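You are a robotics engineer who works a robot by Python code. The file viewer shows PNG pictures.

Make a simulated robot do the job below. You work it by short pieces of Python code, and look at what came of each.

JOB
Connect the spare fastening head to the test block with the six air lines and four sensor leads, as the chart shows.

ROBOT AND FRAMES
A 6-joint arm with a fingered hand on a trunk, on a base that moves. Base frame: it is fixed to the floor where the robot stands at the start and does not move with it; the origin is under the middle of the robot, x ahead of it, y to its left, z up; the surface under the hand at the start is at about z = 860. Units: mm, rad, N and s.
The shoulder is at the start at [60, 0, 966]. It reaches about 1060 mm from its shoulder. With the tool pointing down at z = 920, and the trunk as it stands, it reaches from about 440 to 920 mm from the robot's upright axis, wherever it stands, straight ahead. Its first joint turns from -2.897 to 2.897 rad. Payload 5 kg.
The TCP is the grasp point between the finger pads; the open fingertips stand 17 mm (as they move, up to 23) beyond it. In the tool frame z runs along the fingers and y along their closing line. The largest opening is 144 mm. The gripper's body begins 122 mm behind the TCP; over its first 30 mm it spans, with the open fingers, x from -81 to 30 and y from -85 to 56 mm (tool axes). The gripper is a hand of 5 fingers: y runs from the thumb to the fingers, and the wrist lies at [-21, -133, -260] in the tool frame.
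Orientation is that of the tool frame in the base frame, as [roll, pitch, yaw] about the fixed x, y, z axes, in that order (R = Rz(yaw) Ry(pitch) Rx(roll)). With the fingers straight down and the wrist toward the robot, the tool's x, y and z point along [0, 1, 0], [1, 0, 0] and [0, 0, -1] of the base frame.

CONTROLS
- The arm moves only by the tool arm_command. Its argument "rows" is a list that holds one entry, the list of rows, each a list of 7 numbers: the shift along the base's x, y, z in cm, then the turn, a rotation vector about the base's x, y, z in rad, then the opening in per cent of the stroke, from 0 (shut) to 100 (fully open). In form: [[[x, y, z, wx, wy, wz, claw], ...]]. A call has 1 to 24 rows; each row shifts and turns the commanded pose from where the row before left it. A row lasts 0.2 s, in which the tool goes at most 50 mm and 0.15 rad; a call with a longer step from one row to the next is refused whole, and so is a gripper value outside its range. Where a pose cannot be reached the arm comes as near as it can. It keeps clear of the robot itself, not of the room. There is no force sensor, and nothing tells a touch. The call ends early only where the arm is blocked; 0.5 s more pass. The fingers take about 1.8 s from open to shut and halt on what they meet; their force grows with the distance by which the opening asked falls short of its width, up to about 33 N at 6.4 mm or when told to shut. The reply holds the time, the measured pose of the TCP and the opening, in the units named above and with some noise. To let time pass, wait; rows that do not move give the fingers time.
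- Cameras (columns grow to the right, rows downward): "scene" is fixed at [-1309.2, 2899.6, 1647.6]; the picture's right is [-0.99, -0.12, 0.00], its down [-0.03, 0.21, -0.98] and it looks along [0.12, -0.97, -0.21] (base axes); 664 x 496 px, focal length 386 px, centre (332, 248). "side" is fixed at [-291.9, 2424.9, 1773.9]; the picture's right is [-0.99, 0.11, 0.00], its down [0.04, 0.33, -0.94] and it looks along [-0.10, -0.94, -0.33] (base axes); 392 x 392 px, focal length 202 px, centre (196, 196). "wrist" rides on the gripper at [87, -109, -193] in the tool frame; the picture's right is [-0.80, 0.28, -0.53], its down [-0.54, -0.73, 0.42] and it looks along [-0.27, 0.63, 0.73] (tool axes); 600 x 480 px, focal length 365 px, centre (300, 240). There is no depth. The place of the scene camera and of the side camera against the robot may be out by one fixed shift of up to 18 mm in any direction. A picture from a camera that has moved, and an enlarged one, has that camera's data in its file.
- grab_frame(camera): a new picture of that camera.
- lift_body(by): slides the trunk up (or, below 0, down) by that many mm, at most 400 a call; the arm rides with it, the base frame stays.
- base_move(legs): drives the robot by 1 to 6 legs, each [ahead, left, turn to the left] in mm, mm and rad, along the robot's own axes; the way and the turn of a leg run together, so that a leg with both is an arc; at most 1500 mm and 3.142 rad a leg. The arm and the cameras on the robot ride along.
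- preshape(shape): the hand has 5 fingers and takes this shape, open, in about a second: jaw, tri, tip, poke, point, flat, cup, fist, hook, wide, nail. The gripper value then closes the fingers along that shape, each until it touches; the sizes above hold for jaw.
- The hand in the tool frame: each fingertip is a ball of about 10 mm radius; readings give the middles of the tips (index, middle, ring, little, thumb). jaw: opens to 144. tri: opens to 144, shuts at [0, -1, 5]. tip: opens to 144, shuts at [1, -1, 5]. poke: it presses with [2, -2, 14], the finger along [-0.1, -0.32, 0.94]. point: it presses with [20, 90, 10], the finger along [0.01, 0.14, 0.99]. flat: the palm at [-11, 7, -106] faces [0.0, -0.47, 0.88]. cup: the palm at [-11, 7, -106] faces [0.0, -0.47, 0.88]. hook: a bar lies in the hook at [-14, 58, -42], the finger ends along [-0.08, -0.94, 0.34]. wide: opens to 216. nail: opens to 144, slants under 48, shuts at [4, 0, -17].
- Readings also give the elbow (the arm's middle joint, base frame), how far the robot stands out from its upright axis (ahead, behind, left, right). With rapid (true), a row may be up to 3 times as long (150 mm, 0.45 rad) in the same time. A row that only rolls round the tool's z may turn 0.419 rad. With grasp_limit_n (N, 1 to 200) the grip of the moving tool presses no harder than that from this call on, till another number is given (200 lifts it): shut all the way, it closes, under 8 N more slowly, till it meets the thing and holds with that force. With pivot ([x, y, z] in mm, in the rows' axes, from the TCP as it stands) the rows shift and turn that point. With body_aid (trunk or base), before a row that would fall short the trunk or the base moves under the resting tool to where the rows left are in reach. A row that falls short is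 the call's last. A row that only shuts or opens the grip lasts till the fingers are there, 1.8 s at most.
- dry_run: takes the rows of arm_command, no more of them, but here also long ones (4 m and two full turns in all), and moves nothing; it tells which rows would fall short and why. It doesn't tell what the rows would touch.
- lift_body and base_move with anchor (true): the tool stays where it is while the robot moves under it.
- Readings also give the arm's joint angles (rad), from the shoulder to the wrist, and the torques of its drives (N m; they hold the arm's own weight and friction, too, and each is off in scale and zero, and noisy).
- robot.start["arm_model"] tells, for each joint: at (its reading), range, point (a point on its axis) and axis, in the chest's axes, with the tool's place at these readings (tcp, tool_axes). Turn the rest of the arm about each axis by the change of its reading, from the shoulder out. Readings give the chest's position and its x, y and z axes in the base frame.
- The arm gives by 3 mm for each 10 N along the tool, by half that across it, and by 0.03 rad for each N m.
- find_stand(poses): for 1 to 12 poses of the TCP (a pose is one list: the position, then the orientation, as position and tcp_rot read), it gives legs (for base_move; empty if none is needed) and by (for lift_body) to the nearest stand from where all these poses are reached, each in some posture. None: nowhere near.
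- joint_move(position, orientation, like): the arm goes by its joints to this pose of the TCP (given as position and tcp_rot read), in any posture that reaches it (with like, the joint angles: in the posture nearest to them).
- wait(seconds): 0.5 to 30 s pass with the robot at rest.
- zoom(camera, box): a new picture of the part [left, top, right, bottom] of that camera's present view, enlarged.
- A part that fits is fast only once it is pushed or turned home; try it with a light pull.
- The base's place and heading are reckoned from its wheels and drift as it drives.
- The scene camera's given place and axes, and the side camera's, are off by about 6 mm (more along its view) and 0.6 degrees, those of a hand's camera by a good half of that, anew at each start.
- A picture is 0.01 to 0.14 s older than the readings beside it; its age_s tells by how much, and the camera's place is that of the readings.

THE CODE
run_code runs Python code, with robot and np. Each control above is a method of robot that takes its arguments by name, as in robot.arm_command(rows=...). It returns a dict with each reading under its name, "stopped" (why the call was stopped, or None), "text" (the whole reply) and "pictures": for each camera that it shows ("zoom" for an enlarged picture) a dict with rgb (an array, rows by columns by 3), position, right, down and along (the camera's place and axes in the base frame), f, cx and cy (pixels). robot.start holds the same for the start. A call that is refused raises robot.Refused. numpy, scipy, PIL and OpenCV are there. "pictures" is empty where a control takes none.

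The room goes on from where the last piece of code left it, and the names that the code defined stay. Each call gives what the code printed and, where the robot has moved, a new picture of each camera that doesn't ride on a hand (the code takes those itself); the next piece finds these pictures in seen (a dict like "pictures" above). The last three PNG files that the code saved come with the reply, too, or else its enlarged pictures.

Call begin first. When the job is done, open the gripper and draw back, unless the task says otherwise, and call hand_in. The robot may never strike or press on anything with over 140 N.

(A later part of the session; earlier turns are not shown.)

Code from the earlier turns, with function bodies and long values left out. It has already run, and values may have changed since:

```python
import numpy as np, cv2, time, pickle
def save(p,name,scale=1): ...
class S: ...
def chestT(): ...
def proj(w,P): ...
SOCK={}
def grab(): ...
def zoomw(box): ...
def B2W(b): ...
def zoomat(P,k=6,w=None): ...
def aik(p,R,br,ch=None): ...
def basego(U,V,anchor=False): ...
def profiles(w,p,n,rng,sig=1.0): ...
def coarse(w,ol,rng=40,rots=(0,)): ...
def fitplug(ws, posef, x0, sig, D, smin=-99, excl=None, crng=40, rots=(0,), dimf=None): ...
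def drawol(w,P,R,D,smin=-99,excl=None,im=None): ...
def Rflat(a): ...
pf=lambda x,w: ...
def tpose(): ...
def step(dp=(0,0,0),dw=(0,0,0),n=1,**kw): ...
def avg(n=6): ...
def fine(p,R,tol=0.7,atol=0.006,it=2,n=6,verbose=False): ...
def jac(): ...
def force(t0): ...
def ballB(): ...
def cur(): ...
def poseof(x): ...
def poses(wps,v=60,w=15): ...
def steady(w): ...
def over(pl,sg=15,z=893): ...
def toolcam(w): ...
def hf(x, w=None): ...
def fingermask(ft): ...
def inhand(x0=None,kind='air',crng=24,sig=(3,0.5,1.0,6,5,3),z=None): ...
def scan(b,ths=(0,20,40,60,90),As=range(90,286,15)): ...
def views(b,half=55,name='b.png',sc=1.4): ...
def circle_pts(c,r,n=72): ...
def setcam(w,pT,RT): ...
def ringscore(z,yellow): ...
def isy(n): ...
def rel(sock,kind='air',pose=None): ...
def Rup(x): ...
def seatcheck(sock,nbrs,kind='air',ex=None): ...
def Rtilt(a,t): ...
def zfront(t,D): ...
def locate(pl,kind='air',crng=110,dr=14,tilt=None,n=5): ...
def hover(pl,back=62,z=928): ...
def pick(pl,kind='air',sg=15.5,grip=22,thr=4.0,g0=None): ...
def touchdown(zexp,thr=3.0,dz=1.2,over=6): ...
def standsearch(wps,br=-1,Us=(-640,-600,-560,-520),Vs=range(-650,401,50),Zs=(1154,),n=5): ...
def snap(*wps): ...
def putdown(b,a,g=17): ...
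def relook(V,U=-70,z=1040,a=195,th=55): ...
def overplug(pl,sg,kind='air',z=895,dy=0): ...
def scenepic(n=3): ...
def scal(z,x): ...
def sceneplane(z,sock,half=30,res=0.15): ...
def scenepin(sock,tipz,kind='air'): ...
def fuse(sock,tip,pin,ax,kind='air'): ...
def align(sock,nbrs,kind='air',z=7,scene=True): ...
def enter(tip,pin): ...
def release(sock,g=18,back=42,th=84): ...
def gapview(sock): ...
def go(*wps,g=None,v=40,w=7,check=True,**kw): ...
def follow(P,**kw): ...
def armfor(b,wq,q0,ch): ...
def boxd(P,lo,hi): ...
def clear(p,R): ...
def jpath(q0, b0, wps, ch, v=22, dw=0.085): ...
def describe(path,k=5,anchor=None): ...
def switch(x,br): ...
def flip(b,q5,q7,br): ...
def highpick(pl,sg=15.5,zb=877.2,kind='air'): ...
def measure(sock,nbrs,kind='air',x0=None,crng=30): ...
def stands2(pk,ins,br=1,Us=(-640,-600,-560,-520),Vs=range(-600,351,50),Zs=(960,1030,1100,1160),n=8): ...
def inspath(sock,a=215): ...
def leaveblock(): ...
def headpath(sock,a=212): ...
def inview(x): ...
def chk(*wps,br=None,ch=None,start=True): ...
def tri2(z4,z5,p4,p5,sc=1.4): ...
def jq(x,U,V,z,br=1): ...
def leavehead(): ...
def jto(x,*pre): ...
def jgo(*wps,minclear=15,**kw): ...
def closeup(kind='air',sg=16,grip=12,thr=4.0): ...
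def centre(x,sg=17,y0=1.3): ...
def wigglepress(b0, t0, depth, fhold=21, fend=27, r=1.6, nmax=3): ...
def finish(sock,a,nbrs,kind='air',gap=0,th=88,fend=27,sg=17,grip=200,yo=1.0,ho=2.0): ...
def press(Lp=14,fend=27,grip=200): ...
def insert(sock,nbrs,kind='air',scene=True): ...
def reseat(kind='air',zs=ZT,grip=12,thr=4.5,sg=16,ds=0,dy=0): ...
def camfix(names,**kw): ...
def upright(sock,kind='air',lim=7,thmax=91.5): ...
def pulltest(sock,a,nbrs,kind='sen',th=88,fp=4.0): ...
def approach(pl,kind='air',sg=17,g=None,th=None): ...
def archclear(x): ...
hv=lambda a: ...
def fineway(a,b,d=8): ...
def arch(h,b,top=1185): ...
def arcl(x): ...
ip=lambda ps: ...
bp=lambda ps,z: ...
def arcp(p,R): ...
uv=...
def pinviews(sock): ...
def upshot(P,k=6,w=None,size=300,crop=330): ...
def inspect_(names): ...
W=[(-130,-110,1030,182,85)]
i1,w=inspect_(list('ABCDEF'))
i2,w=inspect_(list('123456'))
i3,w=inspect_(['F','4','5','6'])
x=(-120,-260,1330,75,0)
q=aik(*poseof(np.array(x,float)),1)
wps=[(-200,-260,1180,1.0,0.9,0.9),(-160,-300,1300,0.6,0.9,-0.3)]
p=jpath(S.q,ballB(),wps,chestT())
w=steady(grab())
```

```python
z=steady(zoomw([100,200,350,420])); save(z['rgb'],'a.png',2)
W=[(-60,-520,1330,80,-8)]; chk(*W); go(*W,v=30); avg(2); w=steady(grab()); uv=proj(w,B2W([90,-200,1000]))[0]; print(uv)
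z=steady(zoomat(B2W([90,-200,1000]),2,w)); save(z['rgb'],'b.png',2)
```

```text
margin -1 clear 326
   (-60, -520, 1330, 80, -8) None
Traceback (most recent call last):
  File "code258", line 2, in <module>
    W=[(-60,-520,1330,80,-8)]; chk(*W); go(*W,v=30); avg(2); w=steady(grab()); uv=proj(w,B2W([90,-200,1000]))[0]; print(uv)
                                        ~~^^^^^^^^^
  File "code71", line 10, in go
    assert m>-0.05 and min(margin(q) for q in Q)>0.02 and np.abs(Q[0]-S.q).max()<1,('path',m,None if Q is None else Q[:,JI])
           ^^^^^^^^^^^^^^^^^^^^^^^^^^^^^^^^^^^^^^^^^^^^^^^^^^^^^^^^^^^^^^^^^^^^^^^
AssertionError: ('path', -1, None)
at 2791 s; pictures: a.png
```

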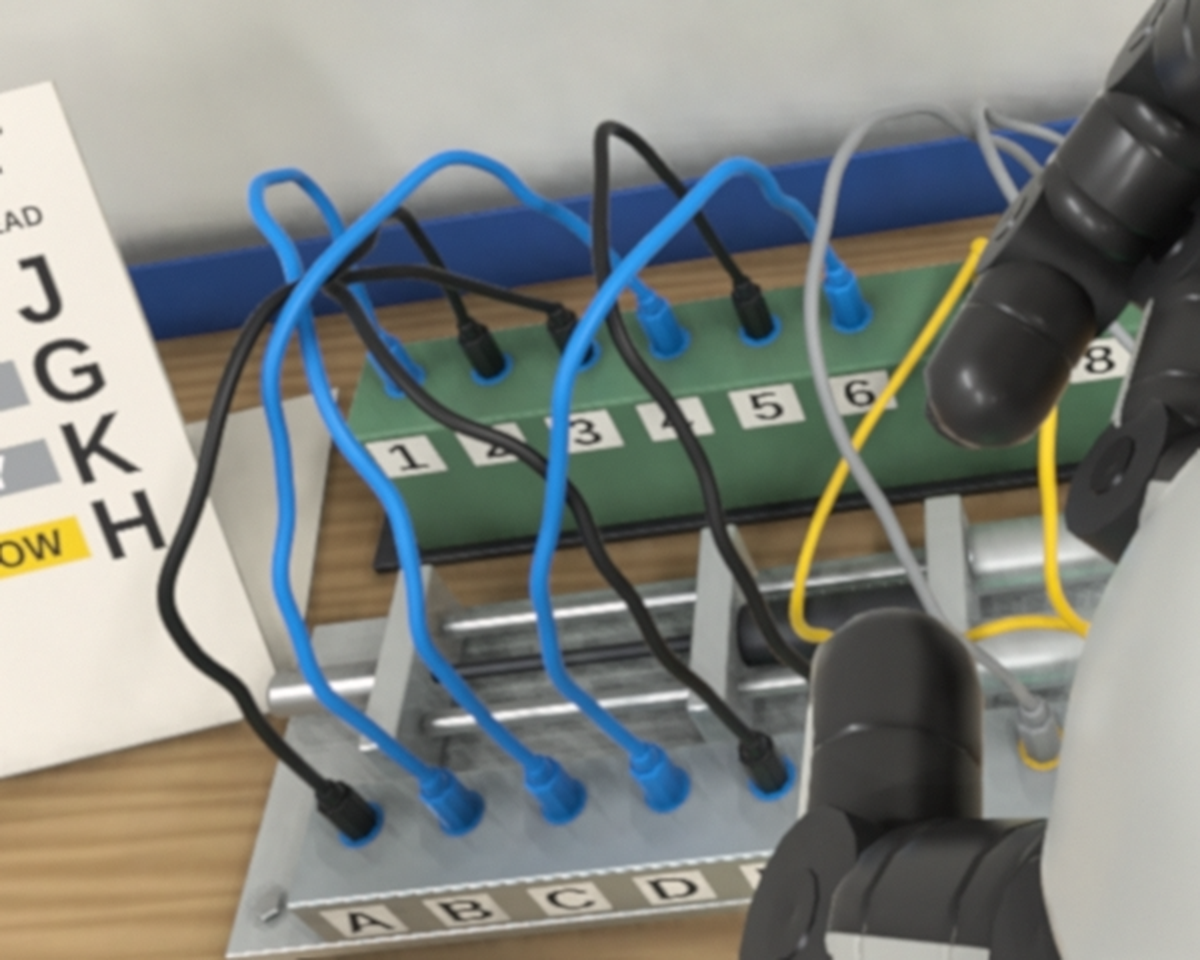

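```python
ims=[]
for W in [[(-170,-120,1280,70,-22)],[(-150,-450,1280,80,-20)]]:
    chk(*W); go(*W,v=30); avg(2); w=steady(grab()); ims.append(steady(zoomat(B2W([100,-60,1060]),2.6,w))['rgb'])
save(np.hstack(ims),'a.png',1.5)
```

```text
margin 0.46 clear 368
   (-170, -120, 1280, 70, -22) [-0.19 -0.02  1.73  0.14  0.61  0.45]
margin 0.46 clear 363
   (-150, -450, 1280, 80, -20) [ 0.52  0.29  1.33  0.49  1.33 -0.7 ]
at 2797 s; pictures: scene, side, a.png
```

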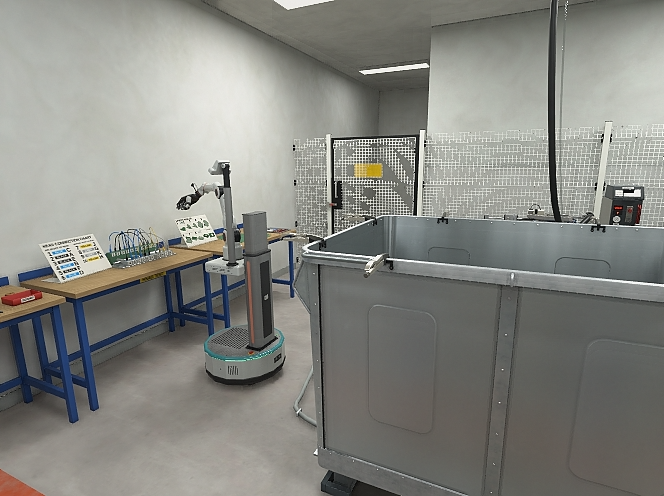

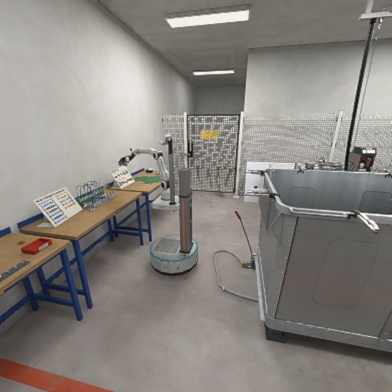

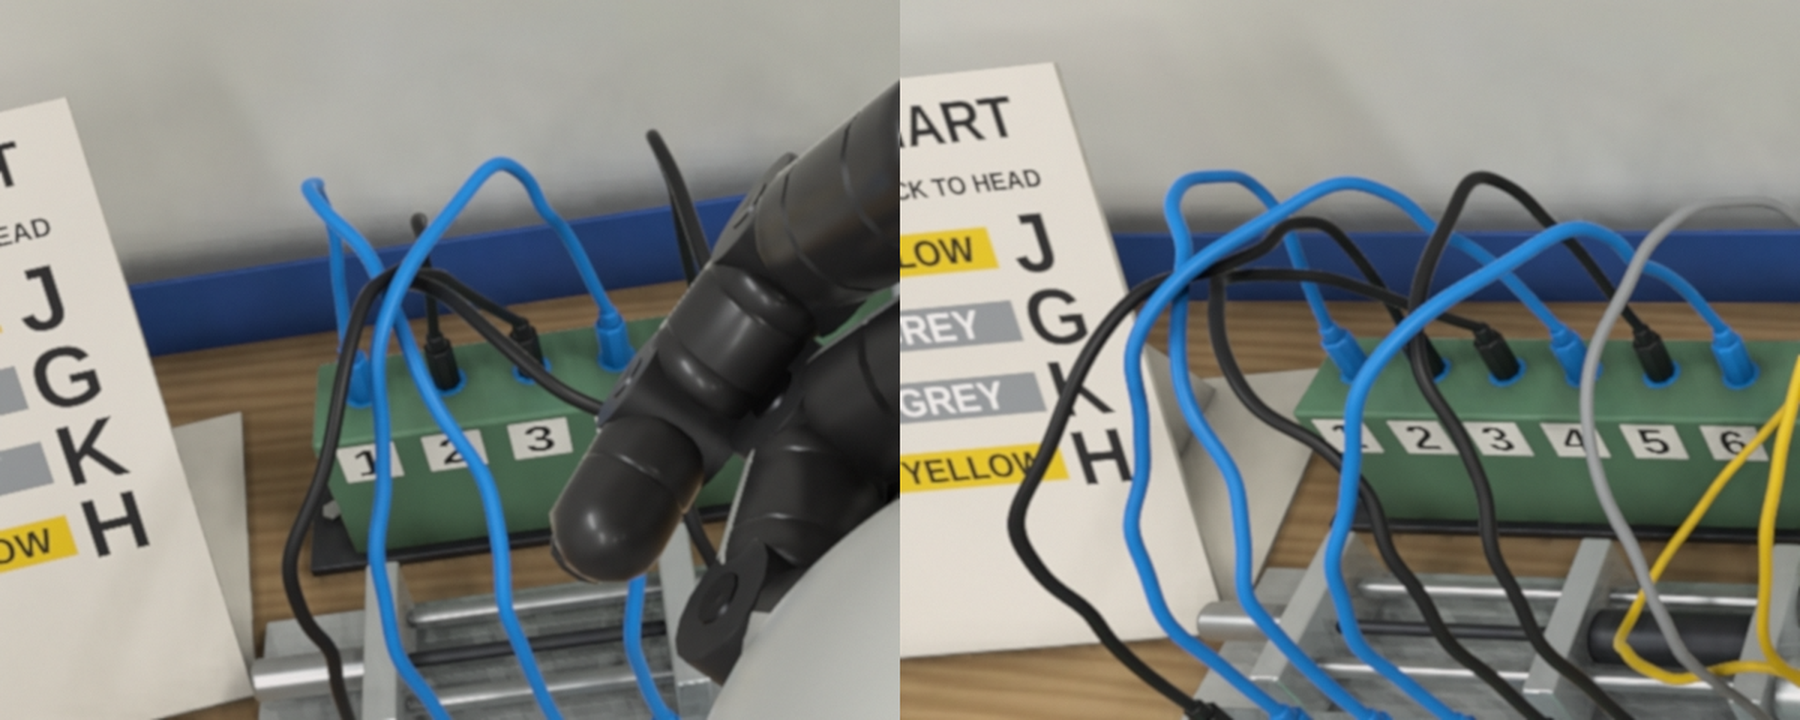

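```python
go((-270,-400,1280,78,-18),v=30); S.g=100; step(); step(); robot.wait(seconds=3); print(cur(),S.w)
z4,z5=views((40,-160,1020),half=52)
```

```text
[-270.318 -400.834 1281.333   78.014  -17.529] 136.0
at 2808 s; pictures: scene, side, b.png
```

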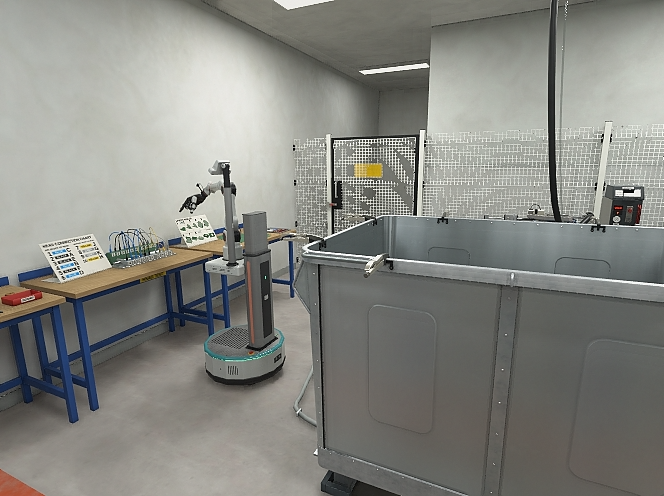

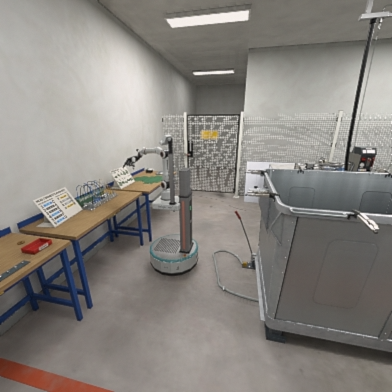

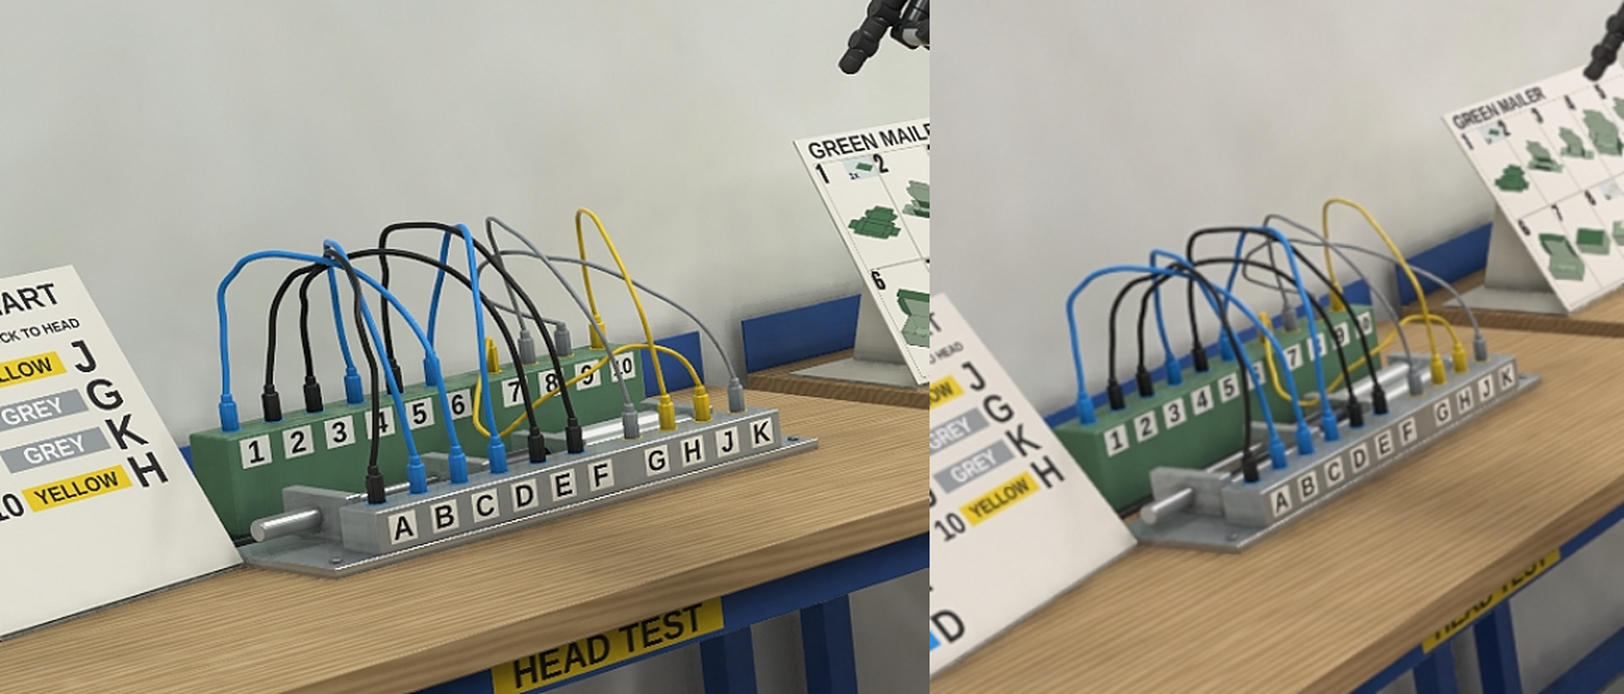

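Request:
hand_in()

```text
Handed in.
```

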